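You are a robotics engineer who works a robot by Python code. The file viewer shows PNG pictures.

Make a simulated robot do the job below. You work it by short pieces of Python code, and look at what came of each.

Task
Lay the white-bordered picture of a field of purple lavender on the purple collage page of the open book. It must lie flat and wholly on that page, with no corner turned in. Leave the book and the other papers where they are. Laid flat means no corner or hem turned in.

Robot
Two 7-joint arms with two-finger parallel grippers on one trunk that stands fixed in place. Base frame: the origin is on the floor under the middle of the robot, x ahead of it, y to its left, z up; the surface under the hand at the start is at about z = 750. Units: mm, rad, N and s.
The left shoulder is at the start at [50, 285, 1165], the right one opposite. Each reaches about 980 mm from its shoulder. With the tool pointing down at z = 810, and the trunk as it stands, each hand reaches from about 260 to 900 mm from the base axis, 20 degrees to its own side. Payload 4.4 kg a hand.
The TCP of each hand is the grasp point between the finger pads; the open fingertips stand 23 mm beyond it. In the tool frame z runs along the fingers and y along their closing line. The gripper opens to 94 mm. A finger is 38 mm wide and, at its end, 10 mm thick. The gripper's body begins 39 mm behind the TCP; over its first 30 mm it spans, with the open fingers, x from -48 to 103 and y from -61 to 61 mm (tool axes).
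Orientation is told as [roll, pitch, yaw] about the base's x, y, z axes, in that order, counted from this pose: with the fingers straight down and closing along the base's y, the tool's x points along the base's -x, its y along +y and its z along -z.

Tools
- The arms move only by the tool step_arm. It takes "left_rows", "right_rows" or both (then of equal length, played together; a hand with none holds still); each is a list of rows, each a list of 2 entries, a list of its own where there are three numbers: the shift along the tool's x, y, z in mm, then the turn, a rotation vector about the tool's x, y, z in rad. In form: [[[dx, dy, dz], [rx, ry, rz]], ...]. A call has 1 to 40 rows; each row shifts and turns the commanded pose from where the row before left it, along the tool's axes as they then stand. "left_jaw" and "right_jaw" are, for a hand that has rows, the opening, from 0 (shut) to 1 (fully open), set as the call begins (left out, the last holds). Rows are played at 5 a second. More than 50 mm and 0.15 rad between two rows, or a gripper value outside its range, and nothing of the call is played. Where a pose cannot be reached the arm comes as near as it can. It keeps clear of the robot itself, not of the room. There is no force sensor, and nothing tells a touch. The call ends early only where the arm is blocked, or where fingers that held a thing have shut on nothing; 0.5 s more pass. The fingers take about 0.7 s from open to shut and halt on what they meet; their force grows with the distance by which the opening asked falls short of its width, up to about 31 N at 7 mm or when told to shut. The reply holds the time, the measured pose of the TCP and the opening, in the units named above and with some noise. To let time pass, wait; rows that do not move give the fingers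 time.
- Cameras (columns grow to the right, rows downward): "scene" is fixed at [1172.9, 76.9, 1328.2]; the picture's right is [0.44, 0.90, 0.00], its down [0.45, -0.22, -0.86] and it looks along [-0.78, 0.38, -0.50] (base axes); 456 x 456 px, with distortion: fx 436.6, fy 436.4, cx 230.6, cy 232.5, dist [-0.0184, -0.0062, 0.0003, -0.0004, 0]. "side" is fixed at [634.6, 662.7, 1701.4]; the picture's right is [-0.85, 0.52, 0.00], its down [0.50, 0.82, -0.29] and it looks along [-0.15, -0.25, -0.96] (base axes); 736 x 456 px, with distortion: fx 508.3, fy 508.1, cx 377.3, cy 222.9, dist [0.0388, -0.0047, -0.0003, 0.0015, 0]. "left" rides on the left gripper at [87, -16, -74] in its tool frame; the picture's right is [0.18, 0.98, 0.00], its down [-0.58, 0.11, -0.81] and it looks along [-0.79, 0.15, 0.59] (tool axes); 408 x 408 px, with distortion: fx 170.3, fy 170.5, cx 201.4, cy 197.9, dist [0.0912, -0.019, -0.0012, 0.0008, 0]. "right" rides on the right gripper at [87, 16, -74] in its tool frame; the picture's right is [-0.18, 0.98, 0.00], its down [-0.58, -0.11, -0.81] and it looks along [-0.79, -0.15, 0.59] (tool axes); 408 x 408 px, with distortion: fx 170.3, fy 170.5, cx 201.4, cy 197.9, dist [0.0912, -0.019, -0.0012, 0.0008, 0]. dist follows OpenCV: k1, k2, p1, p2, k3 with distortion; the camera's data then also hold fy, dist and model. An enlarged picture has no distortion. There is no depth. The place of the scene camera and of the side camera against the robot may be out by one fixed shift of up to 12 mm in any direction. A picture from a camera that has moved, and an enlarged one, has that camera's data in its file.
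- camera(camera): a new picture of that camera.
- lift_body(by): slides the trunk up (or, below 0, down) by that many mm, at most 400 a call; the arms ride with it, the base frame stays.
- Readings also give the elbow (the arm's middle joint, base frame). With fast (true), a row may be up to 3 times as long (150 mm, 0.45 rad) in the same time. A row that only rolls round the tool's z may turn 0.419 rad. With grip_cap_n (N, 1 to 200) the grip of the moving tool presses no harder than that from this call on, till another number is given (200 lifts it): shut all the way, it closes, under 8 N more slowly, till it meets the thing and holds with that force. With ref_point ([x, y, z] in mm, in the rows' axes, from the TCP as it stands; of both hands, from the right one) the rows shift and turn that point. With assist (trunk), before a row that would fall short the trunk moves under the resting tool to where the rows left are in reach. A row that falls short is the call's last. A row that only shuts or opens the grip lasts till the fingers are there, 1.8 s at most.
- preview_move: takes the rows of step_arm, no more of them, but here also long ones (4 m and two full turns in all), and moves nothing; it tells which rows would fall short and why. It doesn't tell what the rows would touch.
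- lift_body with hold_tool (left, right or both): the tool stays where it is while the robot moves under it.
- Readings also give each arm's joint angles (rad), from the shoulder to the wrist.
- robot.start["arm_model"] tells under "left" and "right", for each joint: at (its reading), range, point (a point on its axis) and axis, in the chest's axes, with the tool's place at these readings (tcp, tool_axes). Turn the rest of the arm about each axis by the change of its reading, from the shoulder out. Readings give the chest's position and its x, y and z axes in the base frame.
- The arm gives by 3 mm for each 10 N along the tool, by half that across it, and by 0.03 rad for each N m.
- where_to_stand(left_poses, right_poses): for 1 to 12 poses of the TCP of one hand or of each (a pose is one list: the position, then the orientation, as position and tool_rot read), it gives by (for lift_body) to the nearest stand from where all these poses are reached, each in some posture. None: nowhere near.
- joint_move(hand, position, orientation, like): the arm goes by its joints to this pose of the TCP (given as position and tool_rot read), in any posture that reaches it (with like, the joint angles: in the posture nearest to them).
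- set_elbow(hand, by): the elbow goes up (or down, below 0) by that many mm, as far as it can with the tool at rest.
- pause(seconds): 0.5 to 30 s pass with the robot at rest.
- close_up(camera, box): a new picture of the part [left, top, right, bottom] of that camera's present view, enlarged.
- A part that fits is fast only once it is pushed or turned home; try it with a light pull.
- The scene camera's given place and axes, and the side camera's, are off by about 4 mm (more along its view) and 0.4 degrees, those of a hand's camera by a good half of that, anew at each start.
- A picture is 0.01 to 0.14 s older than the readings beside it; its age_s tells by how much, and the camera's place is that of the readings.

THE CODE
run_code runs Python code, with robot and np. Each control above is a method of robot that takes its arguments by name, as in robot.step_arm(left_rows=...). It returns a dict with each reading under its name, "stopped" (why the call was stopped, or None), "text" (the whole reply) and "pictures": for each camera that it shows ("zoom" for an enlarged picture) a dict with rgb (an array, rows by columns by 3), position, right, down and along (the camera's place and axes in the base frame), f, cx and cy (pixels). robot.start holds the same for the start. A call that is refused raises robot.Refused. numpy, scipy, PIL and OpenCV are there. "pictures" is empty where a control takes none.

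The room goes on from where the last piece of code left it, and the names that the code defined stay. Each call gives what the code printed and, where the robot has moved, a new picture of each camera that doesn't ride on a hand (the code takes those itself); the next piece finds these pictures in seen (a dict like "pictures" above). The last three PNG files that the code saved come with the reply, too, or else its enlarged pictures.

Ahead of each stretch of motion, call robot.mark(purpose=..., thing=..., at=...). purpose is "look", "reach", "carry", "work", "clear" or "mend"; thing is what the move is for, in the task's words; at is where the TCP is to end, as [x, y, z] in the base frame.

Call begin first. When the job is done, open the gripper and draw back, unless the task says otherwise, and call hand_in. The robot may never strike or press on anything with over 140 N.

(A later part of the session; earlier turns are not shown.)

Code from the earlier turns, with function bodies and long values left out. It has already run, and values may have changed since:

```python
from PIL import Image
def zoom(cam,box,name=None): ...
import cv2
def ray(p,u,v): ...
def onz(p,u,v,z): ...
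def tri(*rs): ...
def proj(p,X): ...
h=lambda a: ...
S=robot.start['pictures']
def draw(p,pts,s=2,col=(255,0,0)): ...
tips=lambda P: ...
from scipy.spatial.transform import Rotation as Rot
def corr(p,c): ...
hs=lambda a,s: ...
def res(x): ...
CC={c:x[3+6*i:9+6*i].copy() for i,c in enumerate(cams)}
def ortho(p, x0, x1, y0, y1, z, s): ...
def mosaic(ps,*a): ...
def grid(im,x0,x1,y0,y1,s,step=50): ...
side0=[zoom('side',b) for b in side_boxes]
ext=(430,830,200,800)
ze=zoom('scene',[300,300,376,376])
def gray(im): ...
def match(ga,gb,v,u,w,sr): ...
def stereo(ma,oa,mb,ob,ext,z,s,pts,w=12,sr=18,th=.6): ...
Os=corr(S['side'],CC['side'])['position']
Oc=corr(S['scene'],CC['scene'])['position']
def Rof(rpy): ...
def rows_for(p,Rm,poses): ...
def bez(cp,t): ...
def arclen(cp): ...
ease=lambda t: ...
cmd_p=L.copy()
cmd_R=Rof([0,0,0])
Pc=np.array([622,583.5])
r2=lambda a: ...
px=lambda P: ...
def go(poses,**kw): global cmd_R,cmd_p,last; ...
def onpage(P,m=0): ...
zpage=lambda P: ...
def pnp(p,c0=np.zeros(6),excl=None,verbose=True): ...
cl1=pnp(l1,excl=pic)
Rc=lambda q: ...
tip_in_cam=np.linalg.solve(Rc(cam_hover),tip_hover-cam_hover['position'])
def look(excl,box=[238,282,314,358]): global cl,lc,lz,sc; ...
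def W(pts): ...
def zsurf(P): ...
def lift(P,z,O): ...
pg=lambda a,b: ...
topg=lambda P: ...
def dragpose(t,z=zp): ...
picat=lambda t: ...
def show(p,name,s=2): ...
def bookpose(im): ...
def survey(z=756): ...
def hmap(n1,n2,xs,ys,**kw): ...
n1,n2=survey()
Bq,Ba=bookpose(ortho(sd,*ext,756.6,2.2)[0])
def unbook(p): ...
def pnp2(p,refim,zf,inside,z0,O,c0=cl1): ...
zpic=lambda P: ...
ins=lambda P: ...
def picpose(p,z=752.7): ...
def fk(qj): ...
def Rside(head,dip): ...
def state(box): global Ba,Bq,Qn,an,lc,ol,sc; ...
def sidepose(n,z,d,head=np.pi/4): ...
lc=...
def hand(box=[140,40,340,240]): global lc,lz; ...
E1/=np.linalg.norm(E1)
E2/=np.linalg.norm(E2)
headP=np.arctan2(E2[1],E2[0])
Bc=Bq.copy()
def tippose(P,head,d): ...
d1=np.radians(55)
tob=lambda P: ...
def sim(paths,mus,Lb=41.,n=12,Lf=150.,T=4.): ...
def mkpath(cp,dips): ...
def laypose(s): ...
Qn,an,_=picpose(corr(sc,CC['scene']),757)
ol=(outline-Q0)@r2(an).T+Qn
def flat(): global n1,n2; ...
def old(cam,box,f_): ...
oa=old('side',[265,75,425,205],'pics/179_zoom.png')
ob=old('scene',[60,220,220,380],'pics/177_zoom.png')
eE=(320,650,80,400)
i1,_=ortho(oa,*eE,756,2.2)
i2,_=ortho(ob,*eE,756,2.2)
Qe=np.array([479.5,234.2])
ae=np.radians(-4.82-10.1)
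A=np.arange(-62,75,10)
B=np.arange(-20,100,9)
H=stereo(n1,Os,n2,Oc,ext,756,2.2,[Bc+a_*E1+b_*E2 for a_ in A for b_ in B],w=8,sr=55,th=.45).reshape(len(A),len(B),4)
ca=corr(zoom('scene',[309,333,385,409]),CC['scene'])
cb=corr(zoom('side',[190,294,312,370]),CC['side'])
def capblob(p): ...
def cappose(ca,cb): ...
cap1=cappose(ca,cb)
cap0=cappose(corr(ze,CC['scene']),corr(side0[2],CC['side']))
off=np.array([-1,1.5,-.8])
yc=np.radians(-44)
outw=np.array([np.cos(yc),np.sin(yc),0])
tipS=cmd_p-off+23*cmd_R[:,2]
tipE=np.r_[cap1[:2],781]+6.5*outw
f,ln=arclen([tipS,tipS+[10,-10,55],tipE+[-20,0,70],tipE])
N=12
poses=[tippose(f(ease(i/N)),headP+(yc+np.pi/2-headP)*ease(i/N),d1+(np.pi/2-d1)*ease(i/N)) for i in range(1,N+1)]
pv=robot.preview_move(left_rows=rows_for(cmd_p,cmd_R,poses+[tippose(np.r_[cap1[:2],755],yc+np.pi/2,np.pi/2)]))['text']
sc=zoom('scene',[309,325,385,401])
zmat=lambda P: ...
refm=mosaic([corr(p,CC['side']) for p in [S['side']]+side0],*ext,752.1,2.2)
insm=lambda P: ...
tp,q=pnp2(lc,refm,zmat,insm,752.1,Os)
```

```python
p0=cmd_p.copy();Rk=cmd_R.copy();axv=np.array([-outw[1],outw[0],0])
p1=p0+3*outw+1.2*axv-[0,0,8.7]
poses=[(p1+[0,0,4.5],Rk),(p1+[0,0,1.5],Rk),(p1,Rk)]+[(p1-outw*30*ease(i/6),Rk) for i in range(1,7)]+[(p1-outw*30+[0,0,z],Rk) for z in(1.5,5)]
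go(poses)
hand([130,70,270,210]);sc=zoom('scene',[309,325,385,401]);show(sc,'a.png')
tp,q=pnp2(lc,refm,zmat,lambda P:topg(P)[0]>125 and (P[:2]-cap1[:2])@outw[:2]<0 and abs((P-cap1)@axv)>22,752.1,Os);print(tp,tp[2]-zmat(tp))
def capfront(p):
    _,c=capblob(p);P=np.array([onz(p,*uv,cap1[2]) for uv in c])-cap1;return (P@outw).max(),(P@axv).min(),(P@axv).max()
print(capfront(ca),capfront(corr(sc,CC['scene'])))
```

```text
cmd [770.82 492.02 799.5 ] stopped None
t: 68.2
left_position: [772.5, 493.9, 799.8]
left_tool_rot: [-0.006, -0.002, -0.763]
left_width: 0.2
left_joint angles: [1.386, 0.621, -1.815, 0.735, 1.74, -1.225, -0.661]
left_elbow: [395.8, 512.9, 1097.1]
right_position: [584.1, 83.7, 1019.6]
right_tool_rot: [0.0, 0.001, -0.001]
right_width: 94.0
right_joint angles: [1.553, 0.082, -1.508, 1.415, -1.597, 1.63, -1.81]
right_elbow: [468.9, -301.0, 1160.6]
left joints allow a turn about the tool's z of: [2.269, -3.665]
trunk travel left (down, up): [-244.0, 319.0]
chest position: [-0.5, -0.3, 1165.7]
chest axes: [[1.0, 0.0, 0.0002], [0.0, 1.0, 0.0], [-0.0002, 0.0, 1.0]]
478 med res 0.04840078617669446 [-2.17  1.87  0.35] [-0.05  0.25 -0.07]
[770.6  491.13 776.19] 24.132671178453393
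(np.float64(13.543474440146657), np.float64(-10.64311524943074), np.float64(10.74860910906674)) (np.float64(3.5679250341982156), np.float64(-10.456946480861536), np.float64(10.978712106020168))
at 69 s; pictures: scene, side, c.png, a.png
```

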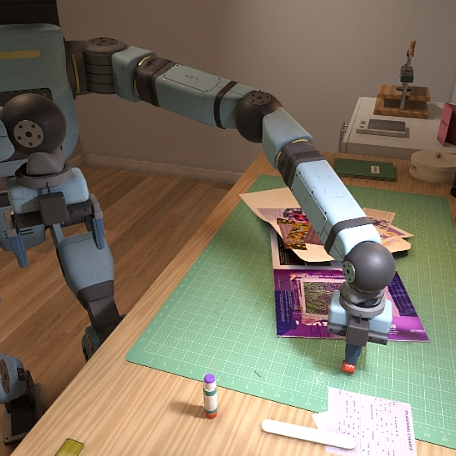

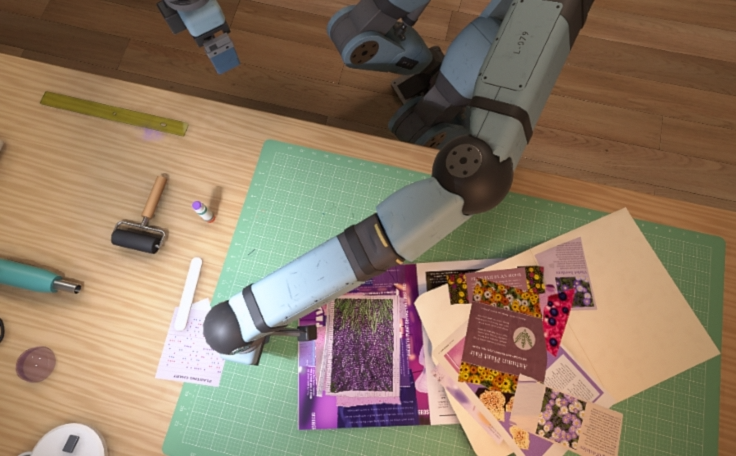

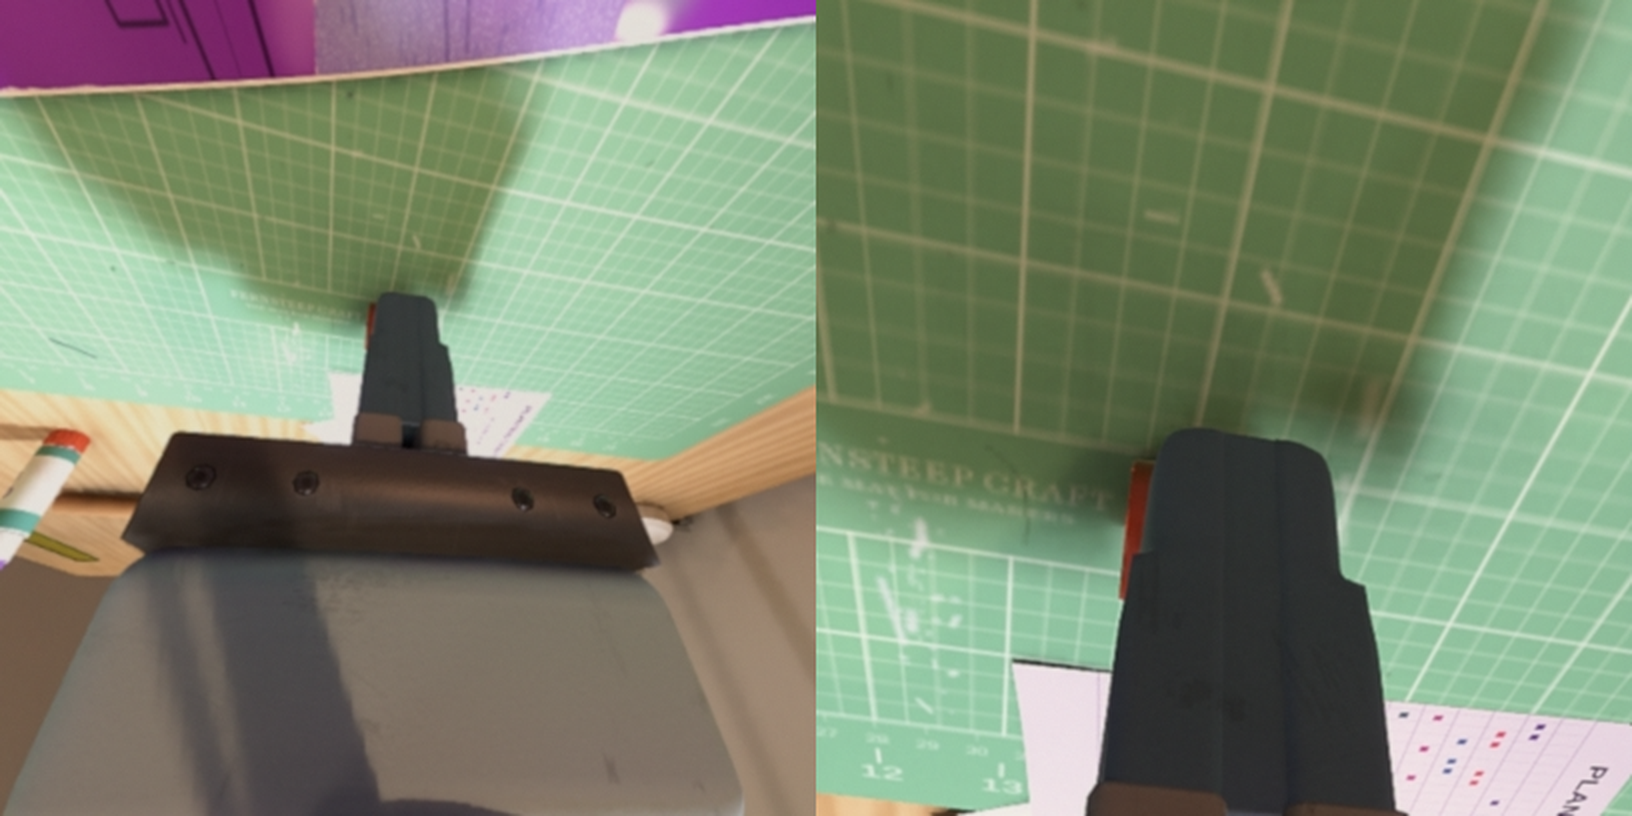

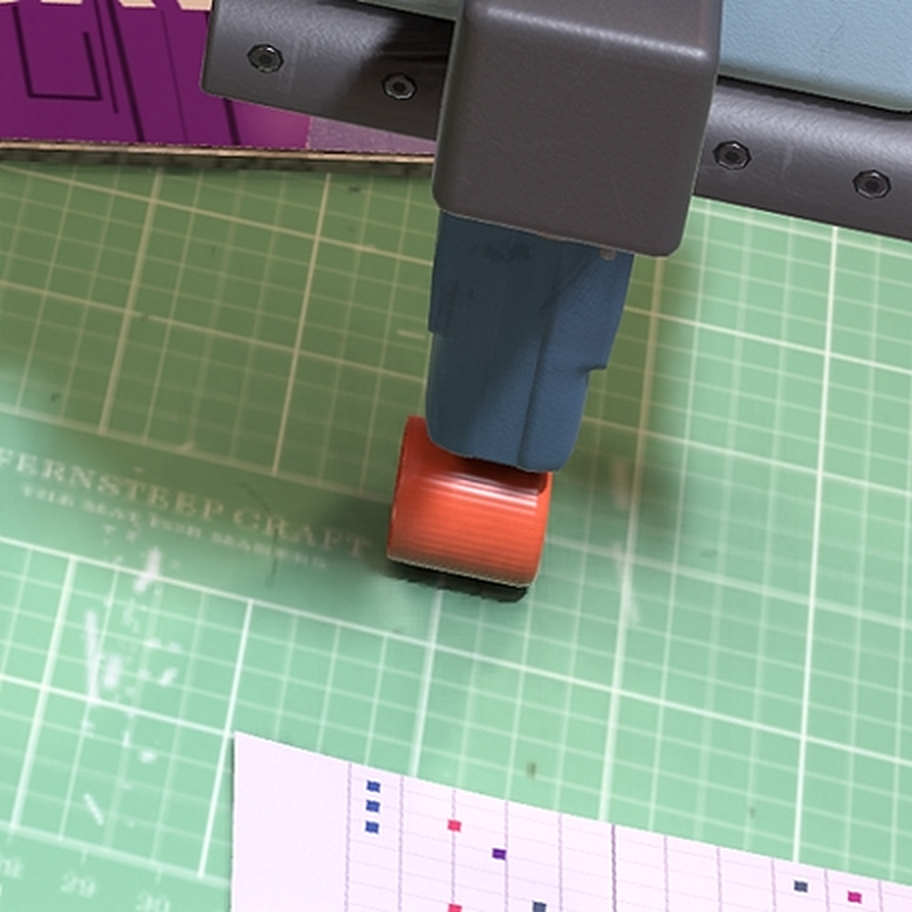

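```python
cap2=cap1-10*outw;o2=cmd_p-tp      # command minus measured fingertip
gt=np.r_[(cap2+10*outw)[:2],zmat(cap2)+6];pG=gt+o2;p0=cmd_p.copy()
robot.mark(purpose='mend',thing='glue stick cap',at=[float(v) for v in pG])
poses=[(np.r_[(p0+(pG-p0)*a)[:2],p0[2]+(pG[2]-p0[2])*b],Rk) for a,b in((.25,0),(.65,0),(.95,.15),(1,.55),(1,.88),(1,1))]
go(poses,left_jaw=38/94)
hand([130,70,270,210]);sc=zoom('scene',[309,325,385,401]);show(sc,'a.png')
```

```text
cmd [785.96 476.31 781.34] stopped None
t: 70.0
left_position: [787.1, 477.7, 781.5]
left_tool_rot: [-0.005, -0.002, -0.764]
left_width: 38.1
left_joint angles: [1.344, 0.536, -1.789, 0.607, 1.744, -1.223, -0.702]
left_elbow: [408.8, 485.0, 1079.6]
right_position: [584.3, 83.7, 1019.5]
right_tool_rot: [0.0, 0.001, -0.001]
right_width: 94.0
right_joint angles: [1.553, 0.082, -1.508, 1.415, -1.597, 1.63, -1.808]
right_elbow: [468.9, -301.0, 1160.6]
left joints allow a turn about the tool's z of: [2.269, -3.665]
trunk travel left (down, up): [-244.0, 319.0]
chest position: [-0.3, -0.3, 1165.7]
chest axes: [[1.0, 0.0, 0.0], [0.0, 1.0, 0.0], [0.0, 0.0, 1.0]]
at 70 s; pictures: scene, side, c.png, a.png
```

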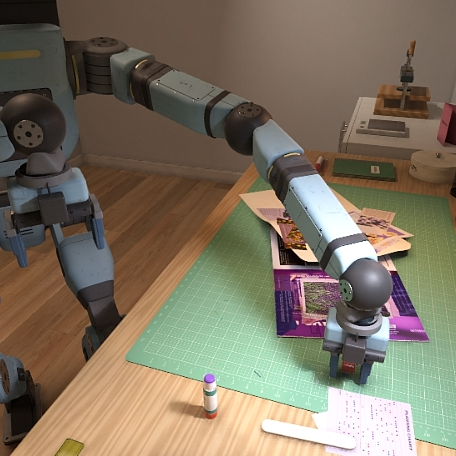

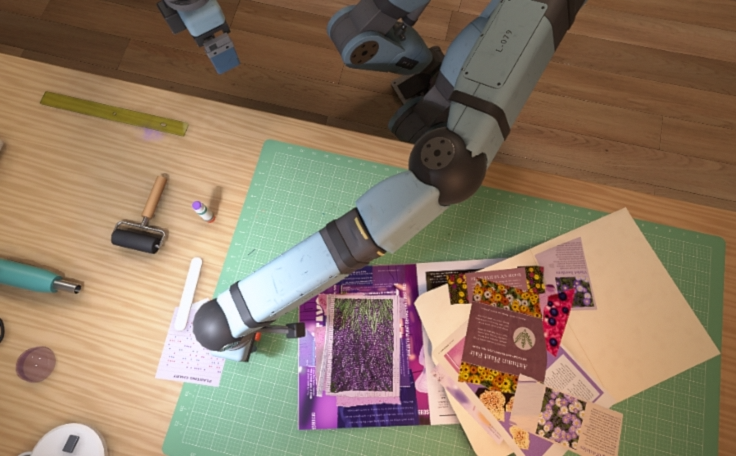

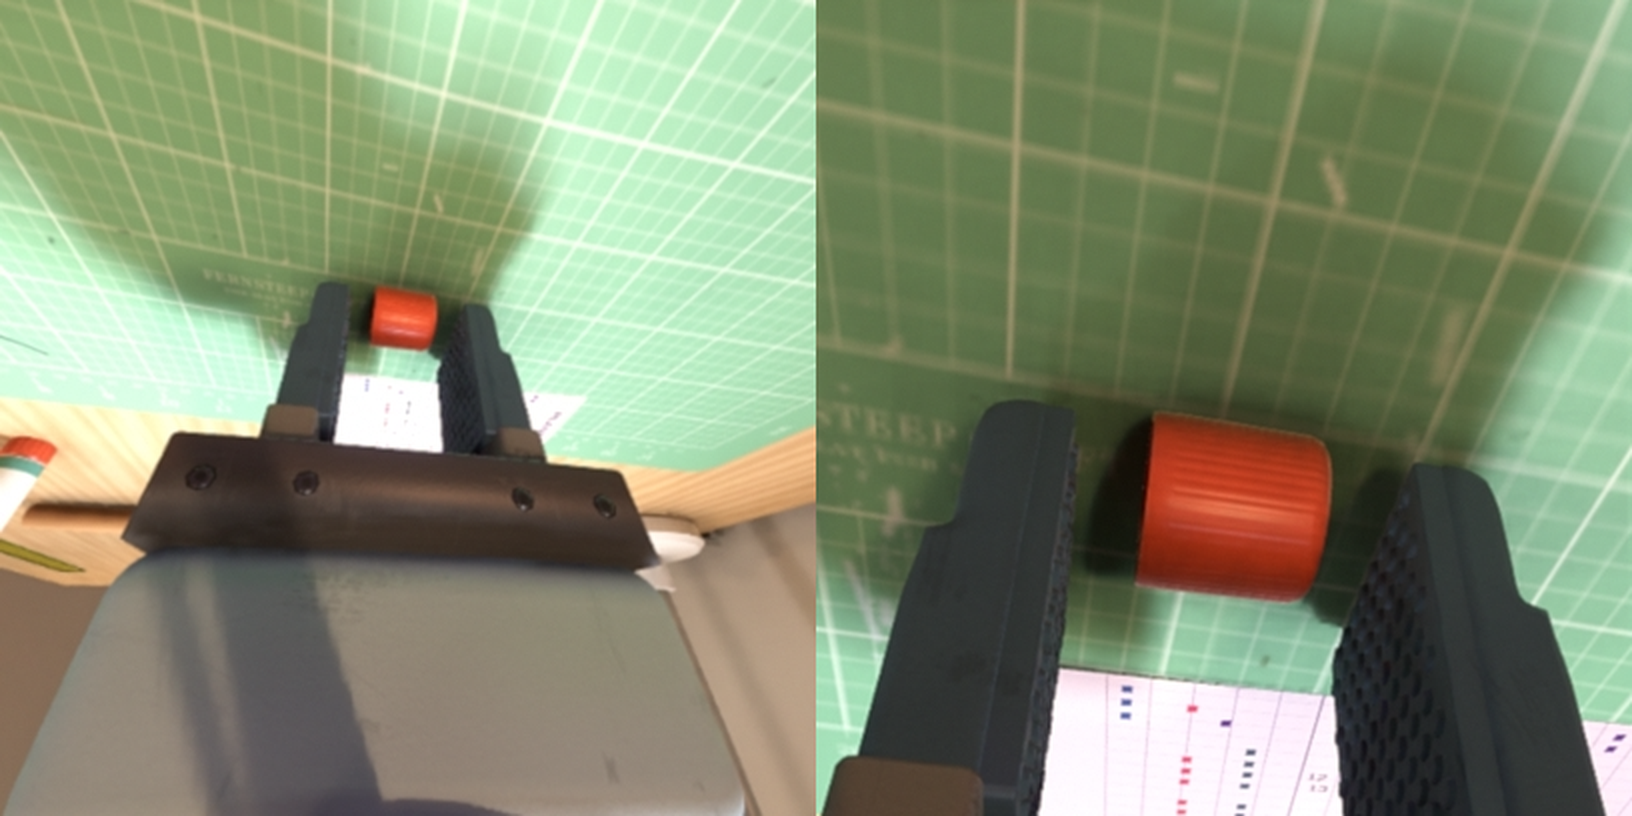

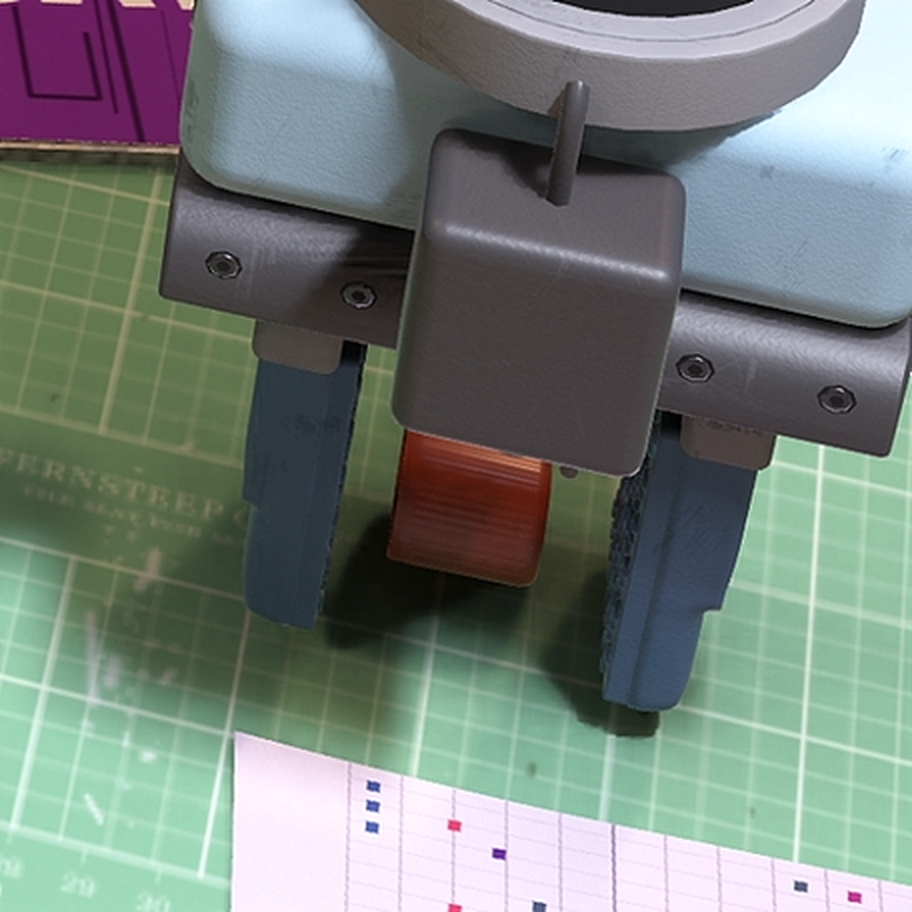

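```python
ct=np.array([10,0,19.]);c_s=cmd_p+cmd_R@ct
c_e=c_s+np.r_[(cap0[:2]+4*E1)-cap2[:2],0.3]
f,ln=arclen([c_s,c_s+[0,0,22],c_e+[0,0,22],c_e]);N=10;poses=[]
for i in range(1,N+1):
    s=ease(i/N);Ri=Rot.from_euler('z',np.radians(15)*s).as_matrix()@Rot.from_rotvec(-axv*np.radians(20)*s).as_matrix()@Rk;poses.append((f(s)-Ri@ct,Ri))
print('tool z',poses[-1][1][:,2],'outward',outw)
assert poses[-1][1][:,2]@outw>0.2
pv=robot.preview_move(left_rows=rows_for(cmd_p,cmd_R,poses))['text'];print(pv);assert pv.startswith('every')
go([(cmd_p,cmd_R)],left_jaw=0,grip_cap_n=8)
assert 16<last['left_width']<23
robot.mark(purpose='mend',thing='glue stick cap',at=[float(v) for v in poses[-1][0]])
go(poses)
hand([130,70,270,210]);sc=zoom('scene',[312,300,388,376]);show(sc,'a.png')
u_=unbook(lc);c_=pnp(u_,cl1,excl=(ol-Bq)@r2(-Ba).T+Pc);q=corr(u_,c_);tp=q['position']+Rc(q)@tip_in_cam;cc=tp+cmd_R@(ct-[0,0,23]);print('cap centre above mat',cc[2]-zmat(cc),topg(cc))
```

```text
tool z [ 0.3  -0.17 -0.94] outward [ 0.72 -0.69  0.  ]
every row is in reach
cmd [785.96 476.31 781.34] stopped None
t: 71.5
left_position: [787.1, 477.6, 781.5]
left_tool_rot: [-0.005, -0.002, -0.764]
left_width: 20.2
left_joint angles: [1.344, 0.536, -1.789, 0.609, 1.744, -1.223, -0.702]
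left_elbow: [408.8, 485.0, 1079.6]
right_position: [584.3, 83.7, 1019.5]
right_tool_rot: [0.0, 0.001, -0.001]
right_width: 94.0
right_joint angles: [1.553, 0.082, -1.508, 1.415, -1.597, 1.63, -1.808]
right_elbow: [468.9, -301.0, 1160.6]
left joints allow a turn about the tool's z of: [2.269, -3.665]
trunk travel left (down, up): [-244.0, 319.0]
chest position: [-0.3, -0.3, 1165.6]
chest axes: [[1.0, 0.0, 0.0], [0.0, 1.0, 0.0], [0.0, 0.0, 1.0]]
cmd [735.95 529.43 783.91] stopped None
t: 73.8
left_position: [736.5, 530.1, 785.5]
left_tool_rot: [-0.003, -0.351, -0.5]
left_width: 20.2
left_joint angles: [1.309, 0.887, -1.728, 1.047, 1.761, -0.852, -0.419]
left_elbow: [319.8, 600.1, 1087.0]
right_position: [584.4, 83.8, 1019.4]
right_tool_rot: [0.0, 0.001, -0.001]
right_width: 94.0
right_joint angles: [1.555, 0.082, -1.508, 1.415, -1.597, 1.63, -1.81]
right_elbow: [468.9, -301.0, 1160.6]
left joints allow a turn about the tool's z of: [2.443, -3.491]
trunk travel left (down, up): [-244.0, 319.0]
chest position: [-0.2, -0.2, 1165.5]
chest axes: [[1.0, 0.0, -0.0001], [0.0, 1.0, -0.0001], [0.0001, 0.0001, 1.0]]
119 med res 0.04758603883030091 [-2.72 -0.27 -0.31] [-0.05  0.34 -0.09]
cap centre above mat 10.743424260297502 [126.23  -3.94]
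at 74 s; pictures: scene, side, c.png, a.png
```

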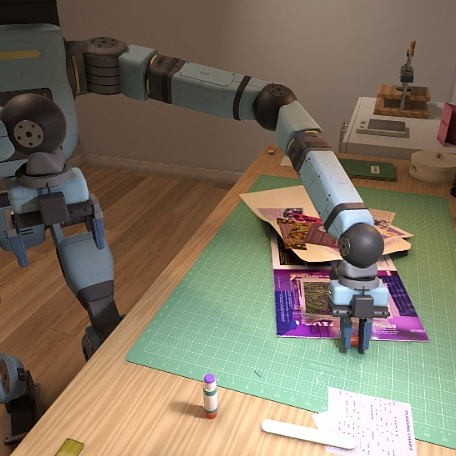

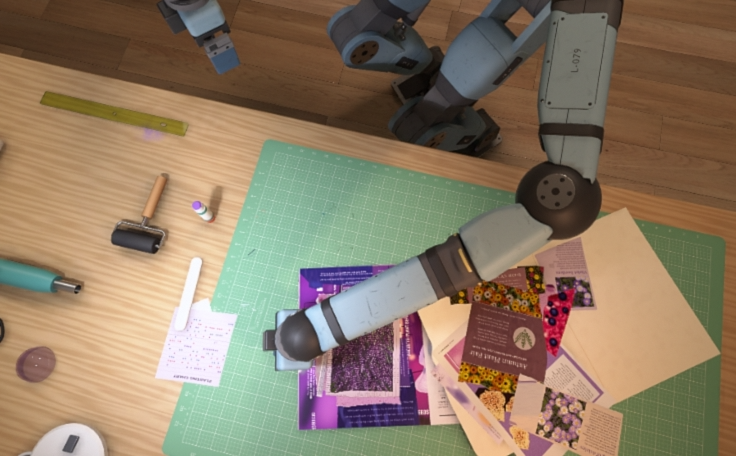

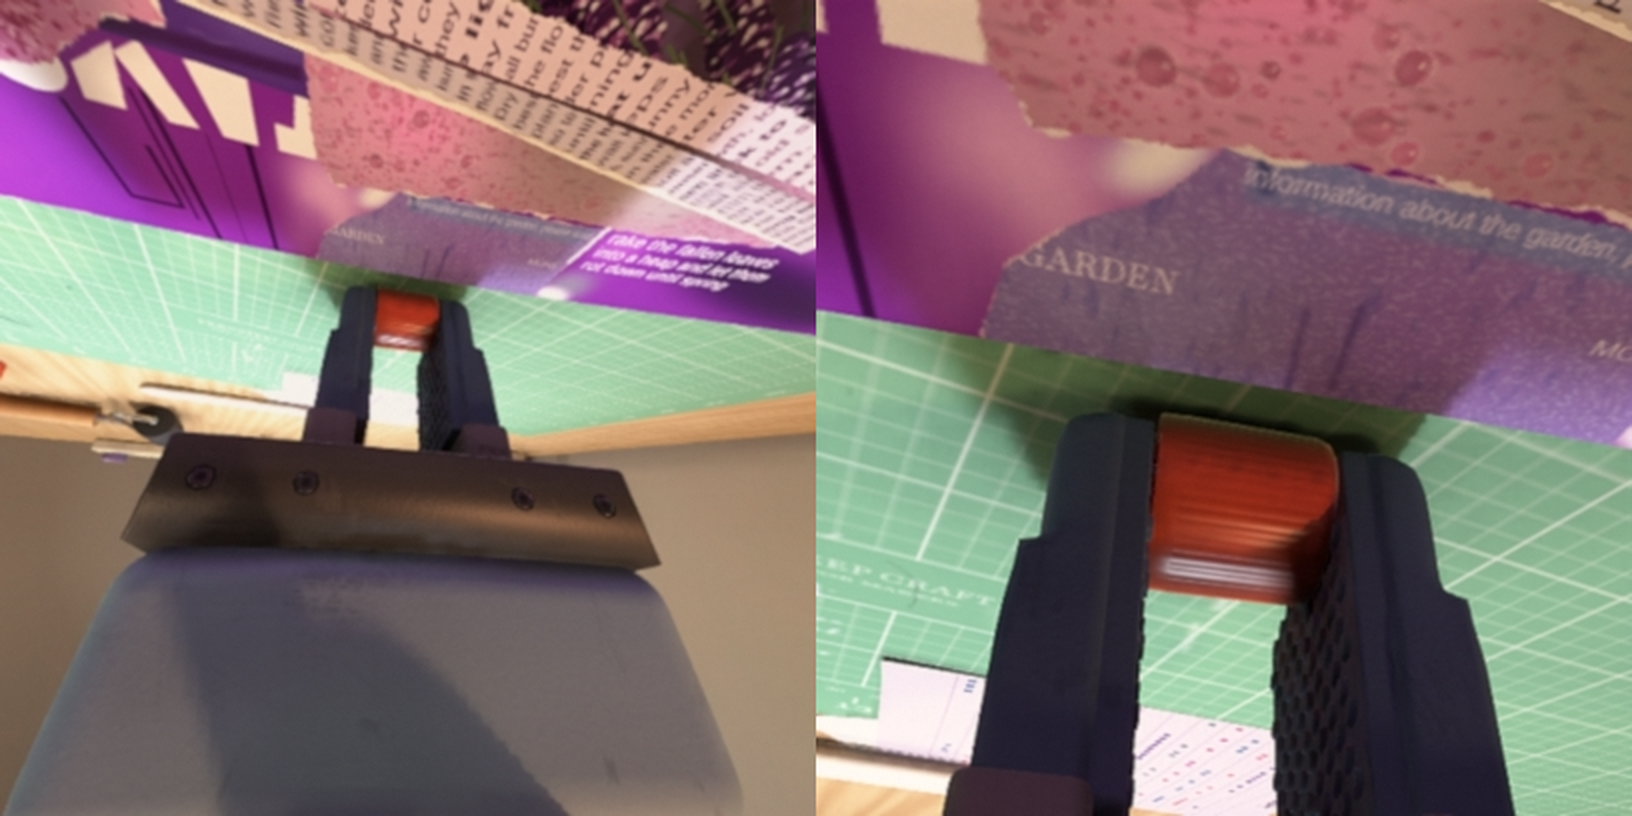

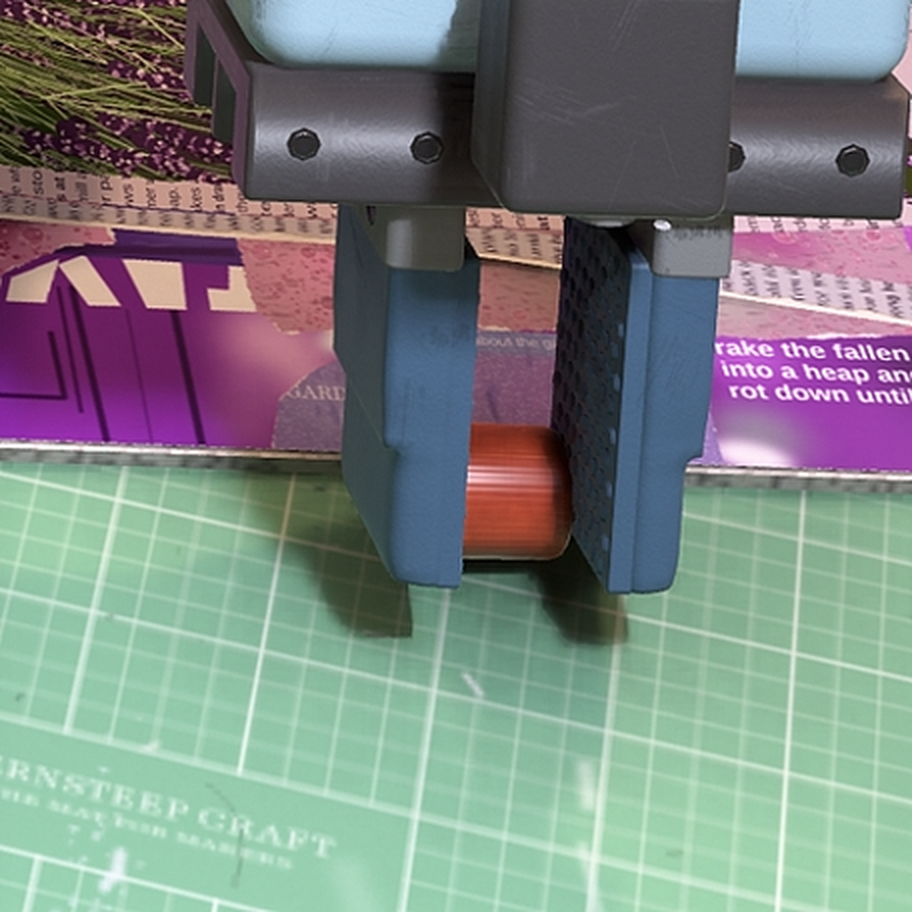

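```python
go([(cmd_p-[0,0,.9],cmd_R)])
p0=cmd_p.copy();Ra=cmd_R.copy();Rb=Rof([0,0,np.radians(-29.4)])
sl=lambda s:Ra@Rot.from_rotvec(Rot.from_matrix(Ra.T@Rb).as_rotvec()*s).as_matrix()
robot.mark(purpose='clear',thing='glue stick cap',at=[float(v) for v in p0+[0,0,60]])
go([(p0,Ra)]*2+[(p0+[0,0,60*ease(i/6)],sl(ease(i/6))) for i in range(1,7)],left_jaw=36/94,grip_cap_n=200)
sc=zoom('scene',[335,260,411,336])
prev=np.array(Image.open('b.png').convert('RGB').resize((456,456),Image.LANCZOS))
Image.fromarray(np.hstack([prev,sc['rgb']])).resize((1824,912),Image.LANCZOS).save('a.png')
hand([130,70,270,210])
```

```text
cmd [735.95 529.43 783.01] stopped None
t: 74.3
left_position: [736.8, 529.5, 784.3]
left_tool_rot: [-0.001, -0.351, -0.503]
left_width: 20.2
left_joint angles: [1.307, 0.887, -1.728, 1.045, 1.761, -0.85, -0.421]
left_elbow: [319.8, 600.1, 1087.0]
right_position: [584.3, 83.7, 1019.4]
right_tool_rot: [0.0, 0.001, -0.001]
right_width: 94.0
right_joint angles: [1.555, 0.082, -1.508, 1.415, -1.597, 1.63, -1.808]
right_elbow: [468.9, -301.0, 1160.6]
left joints allow a turn about the tool's z of: [2.443, -3.491]
trunk travel left (down, up): [-244.0, 319.0]
chest position: [-0.3, -0.3, 1165.5]
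chest axes: [[1.0, 0.0, 0.0], [0.0, 1.0, 0.0], [0.0, 0.0, 1.0]]
cmd [735.95 529.43 843.01] stopped None
t: 76.6
left_position: [737.7, 529.3, 842.7]
left_tool_rot: [-0.005, -0.001, -0.511]
left_width: 36.1
left_joint angles: [1.463, 0.785, -1.831, 0.946, 1.714, -1.257, -0.361]
left_elbow: [359.3, 569.0, 1127.3]
right_position: [584.3, 83.6, 1019.5]
right_tool_rot: [0.0, 0.001, -0.001]
right_width: 94.0
right_joint angles: [1.553, 0.082, -1.508, 1.415, -1.597, 1.628, -1.808]
right_elbow: [468.9, -301.0, 1160.6]
left joints allow a turn about the tool's z of: [2.618, -3.316]
trunk travel left (down, up): [-244.0, 319.0]
chest position: [-0.3, -0.3, 1165.9]
chest axes: [[1.0, 0.0, 0.0], [0.0, 1.0, 0.0001], [0.0, -0.0001, 1.0]]
at 77 s; pictures: scene, side, a.png, c.png
```

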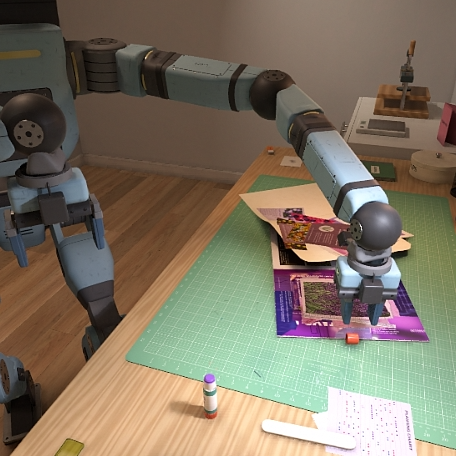

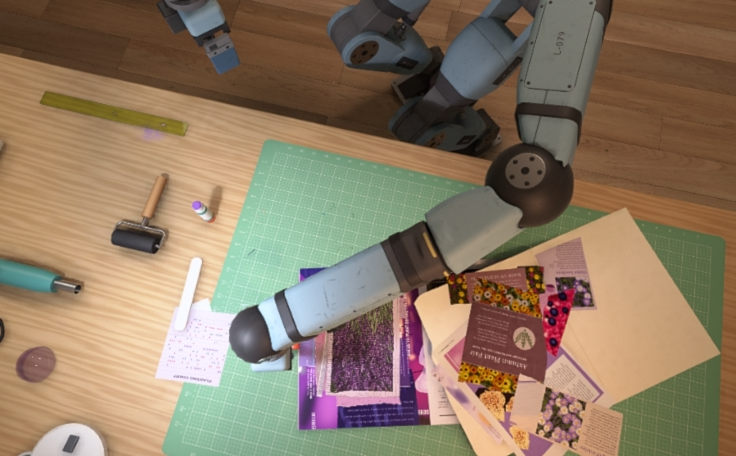

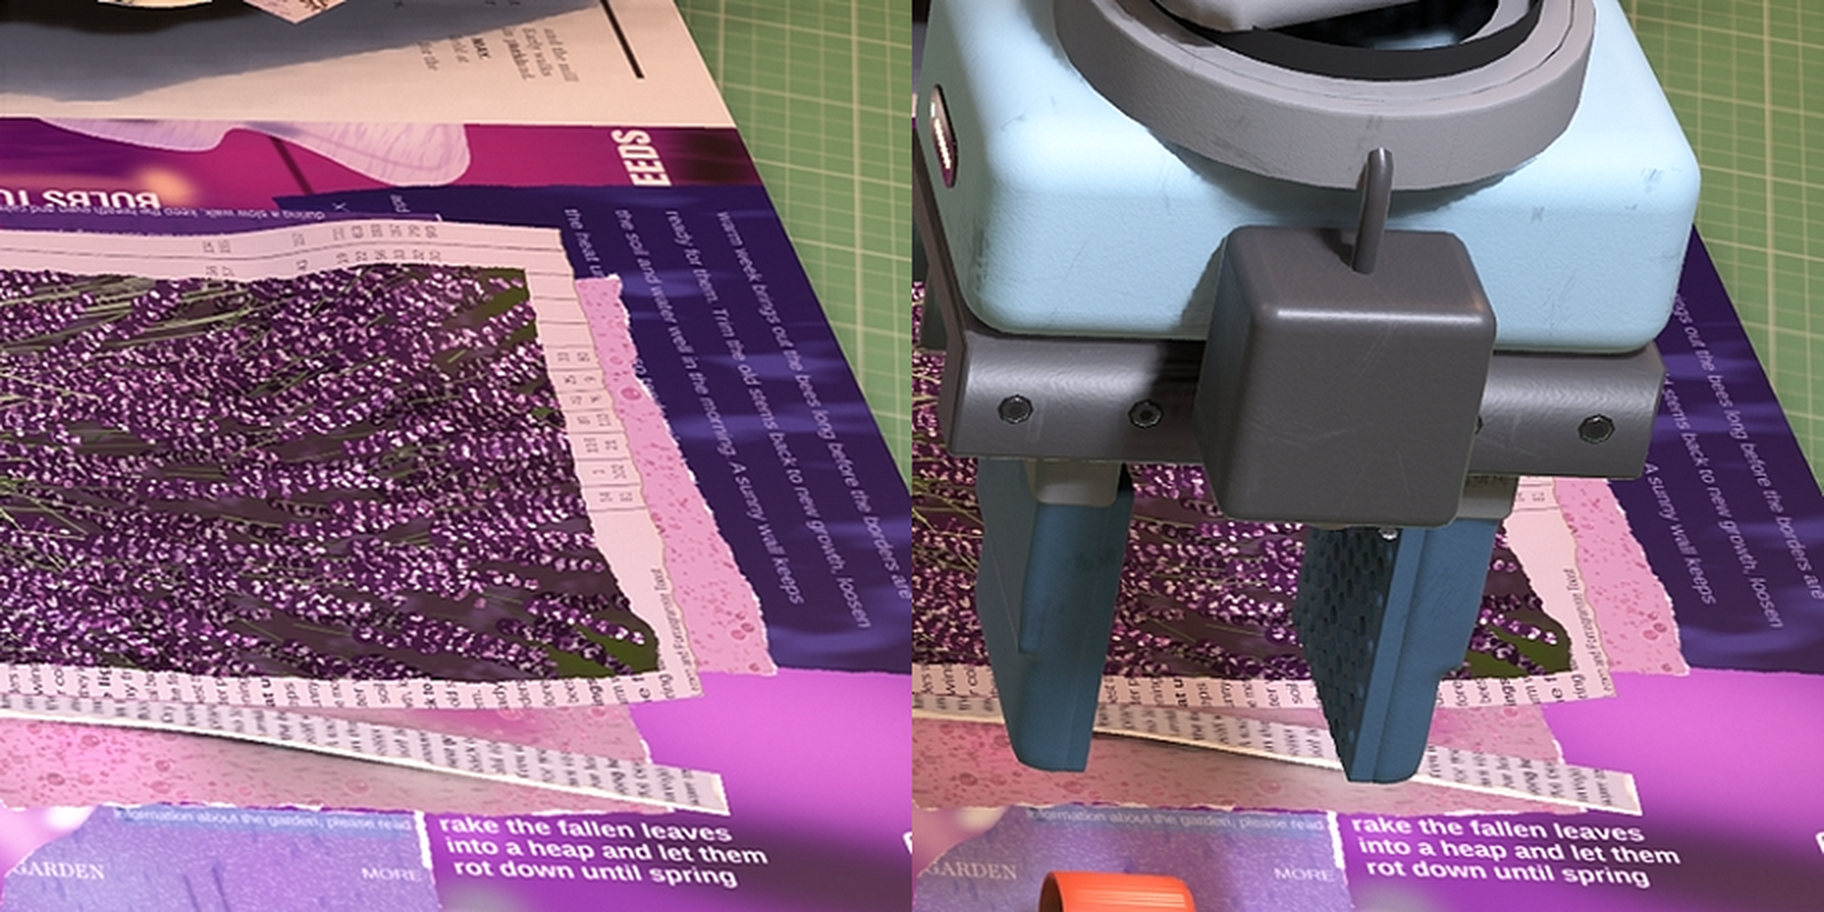

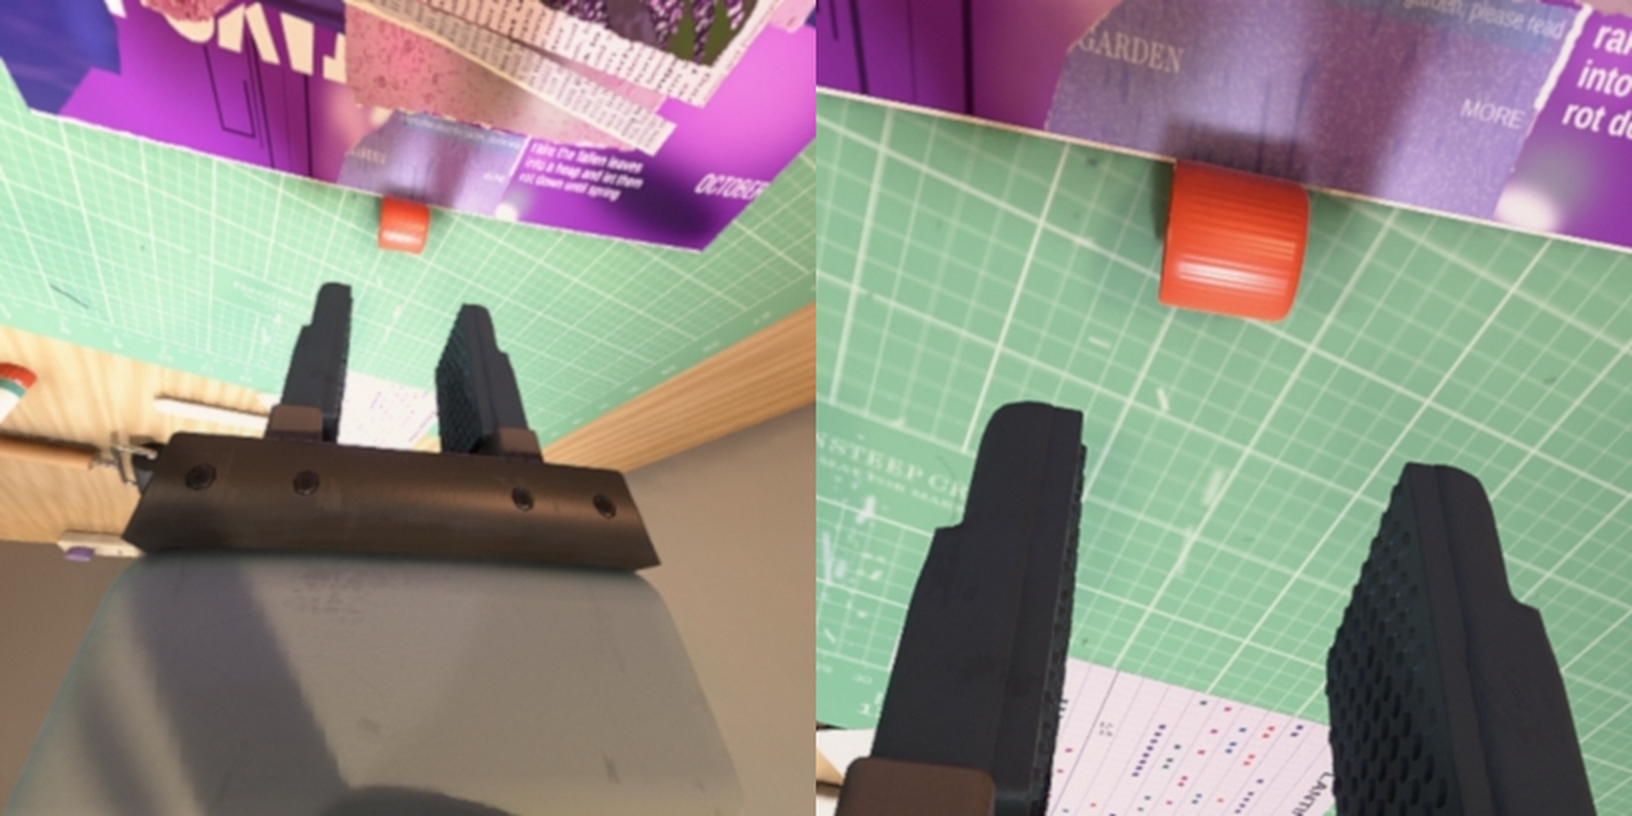

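```python
tipS=cmd_p-off+23*cmd_R[:,2];tipE=np.r_[Bc-38*E1+68*E2,774]
f,ln=arclen([tipS,tipS+[-50,50,8],tipE+[10,-10,50],tipE]);N=10
poses=[tippose(f(ease(i/N)),headP,np.pi/2) for i in range(1,N+1)]
pv=robot.preview_move(left_rows=rows_for(cmd_p,cmd_R,poses))['text'];print(pv);assert pv.startswith('every')
robot.mark(purpose='work',thing='picture of a field of purple lavender',at=[float(tipE[0]),float(tipE[1]),781])
go(poses,left_jaw=0)
def tipnow():
    hand([130,70,270,210]);u_=unbook(lc);ex=(ol-Bq)@r2(-Ba).T+Pc
    c_=pnp(u_,cl1,excl=ex);q=corr(u_,c_);tp=q['position']+Rc(q)@tip_in_cam;print('tip',topg(tp),'above page',tp[2]-zpage(tp));return tp[2]-zpage(tp)
gap=tipnow()
sc=zoom('scene',[320,245,420,345]);show(sc,'a.png')
cap3=cappose(corr(zoom('scene',[300,300,376,376]),CC['scene']),corr(zoom('side',[215,300,365,393]),CC['side']));print(tob(cap3),cap3-cap0)
```

```text
every row is in reach
cmd [624.02 673.2  796.2 ] stopped None
t: 79.0
left_position: [623.3, 673.7, 796.4]
left_tool_rot: [-0.005, -0.001, -0.511]
left_width: 0.1
left_joint angles: [1.398, 1.079, -1.869, 1.077, 1.724, -1.14, -0.534]
left_elbow: [261.5, 643.7, 1124.3]
right_position: [584.4, 83.9, 1019.3]
right_tool_rot: [0.0, 0.001, -0.001]
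right_width: 94.0
right_joint angles: [1.553, 0.082, -1.508, 1.415, -1.597, 1.628, -1.808]
right_elbow: [468.2, -298.6, 1159.1]
left joints allow a turn about the tool's z of: [2.443, -3.491]
trunk travel left (down, up): [-244.0, 319.0]
chest position: [-0.3, -0.5, 1166.4]
chest axes: [[1.0, 0.0001, -0.0001], [-0.0001, 1.0, -0.0001], [0.0001, 0.0001, 1.0]]
206 med res 0.07371468949724763 [-3.05  1.38  1.22] [-0.11  0.29 -0.03]
tip [-39.3  65.7] above page 16.195211268245885
cap [727.06 532.97 762.42] 0.13417147082186695 ((727.2042846679688, 533.0853271484375), (21.382368087768555, 19.883163452148438), 61.03850555419922)
[119.03  -2.73 762.42] [-2.64  1.06 -0.28]
at 79 s; pictures: scene, side, c.png, a.png
```

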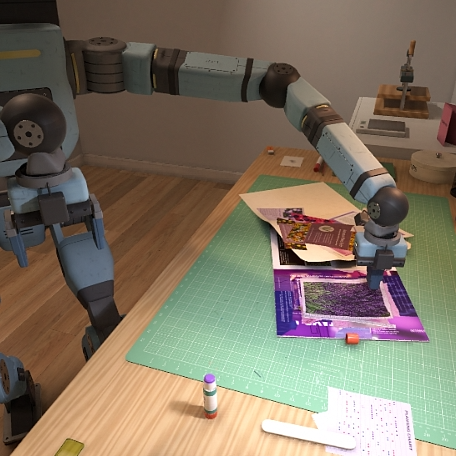

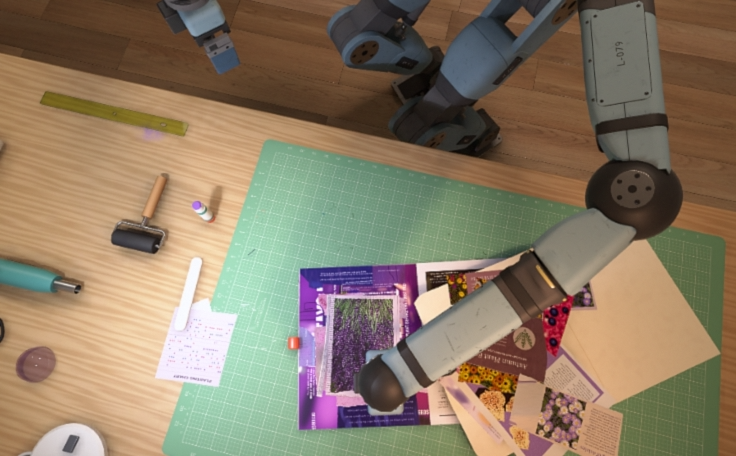

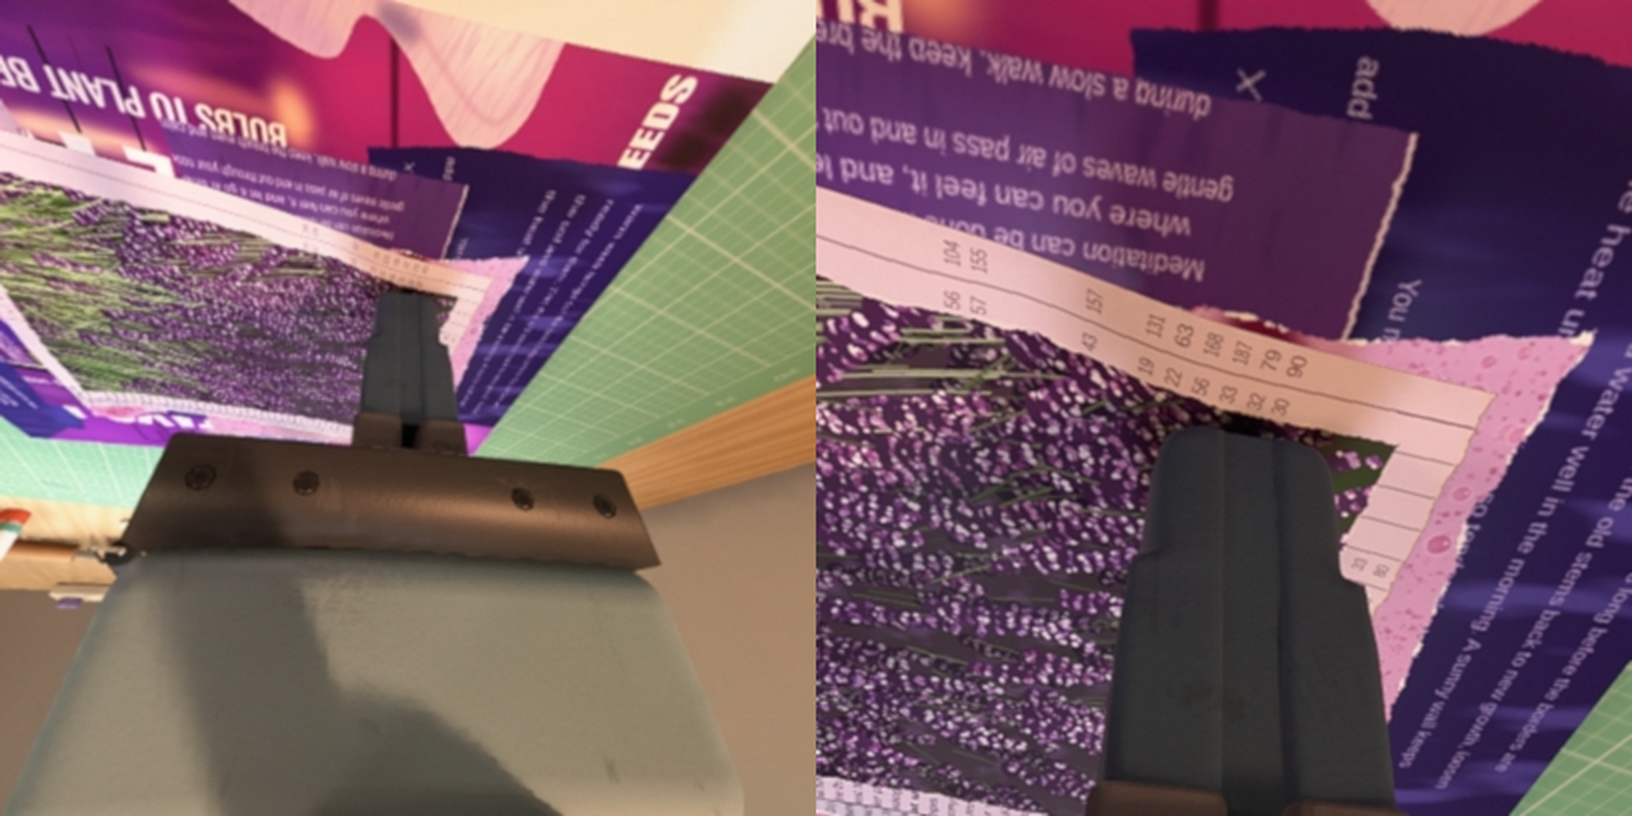

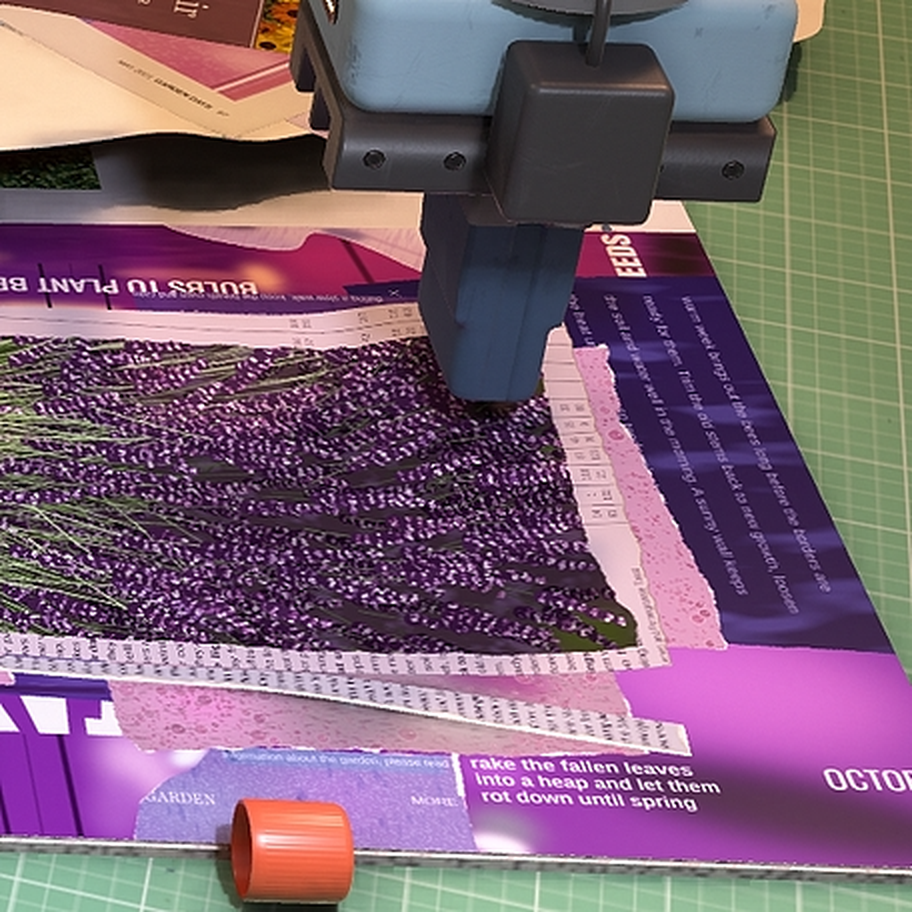

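```python
p0=cmd_p.copy();D_=gap-2.3
go([(p0-[0,0,D_*a],cmd_R) for a in(.25,.5,.7,.85,.95,1)])
gap=tipnow()
sc=zoom('scene',[290,235,420,365]);show(sc,'a.png',2.5)
```

```text
cmd [624.02 673.2  782.3 ] stopped None
t: 80.3
left_position: [625.5, 674.2, 782.5]
left_tool_rot: [-0.005, -0.001, -0.511]
left_width: 0.1
left_joint angles: [1.372, 1.063, -1.862, 1.051, 1.731, -1.122, -0.545]
left_elbow: [266.5, 643.3, 1118.8]
right_position: [584.3, 83.7, 1019.5]
right_tool_rot: [0.0, 0.001, -0.001]
right_width: 94.0
right_joint angles: [1.553, 0.082, -1.508, 1.415, -1.597, 1.628, -1.808]
right_elbow: [468.2, -298.6, 1159.1]
left joints allow a turn about the tool's z of: [2.443, -3.491]
trunk travel left (down, up): [-244.0, 319.0]
chest position: [-0.4, -0.6, 1166.4]
chest axes: [[1.0, 0.0, 0.0], [0.0, 1.0, 0.0], [0.0, 0.0, 1.0]]
208 med res 0.08011764748205989 [-3.51  1.28  1.08] [-0.13  0.21 -0.09]
tip [-38.39  66.74] above page 3.8152890075282357
at 80 s; pictures: scene, side, c.png, a.png
```

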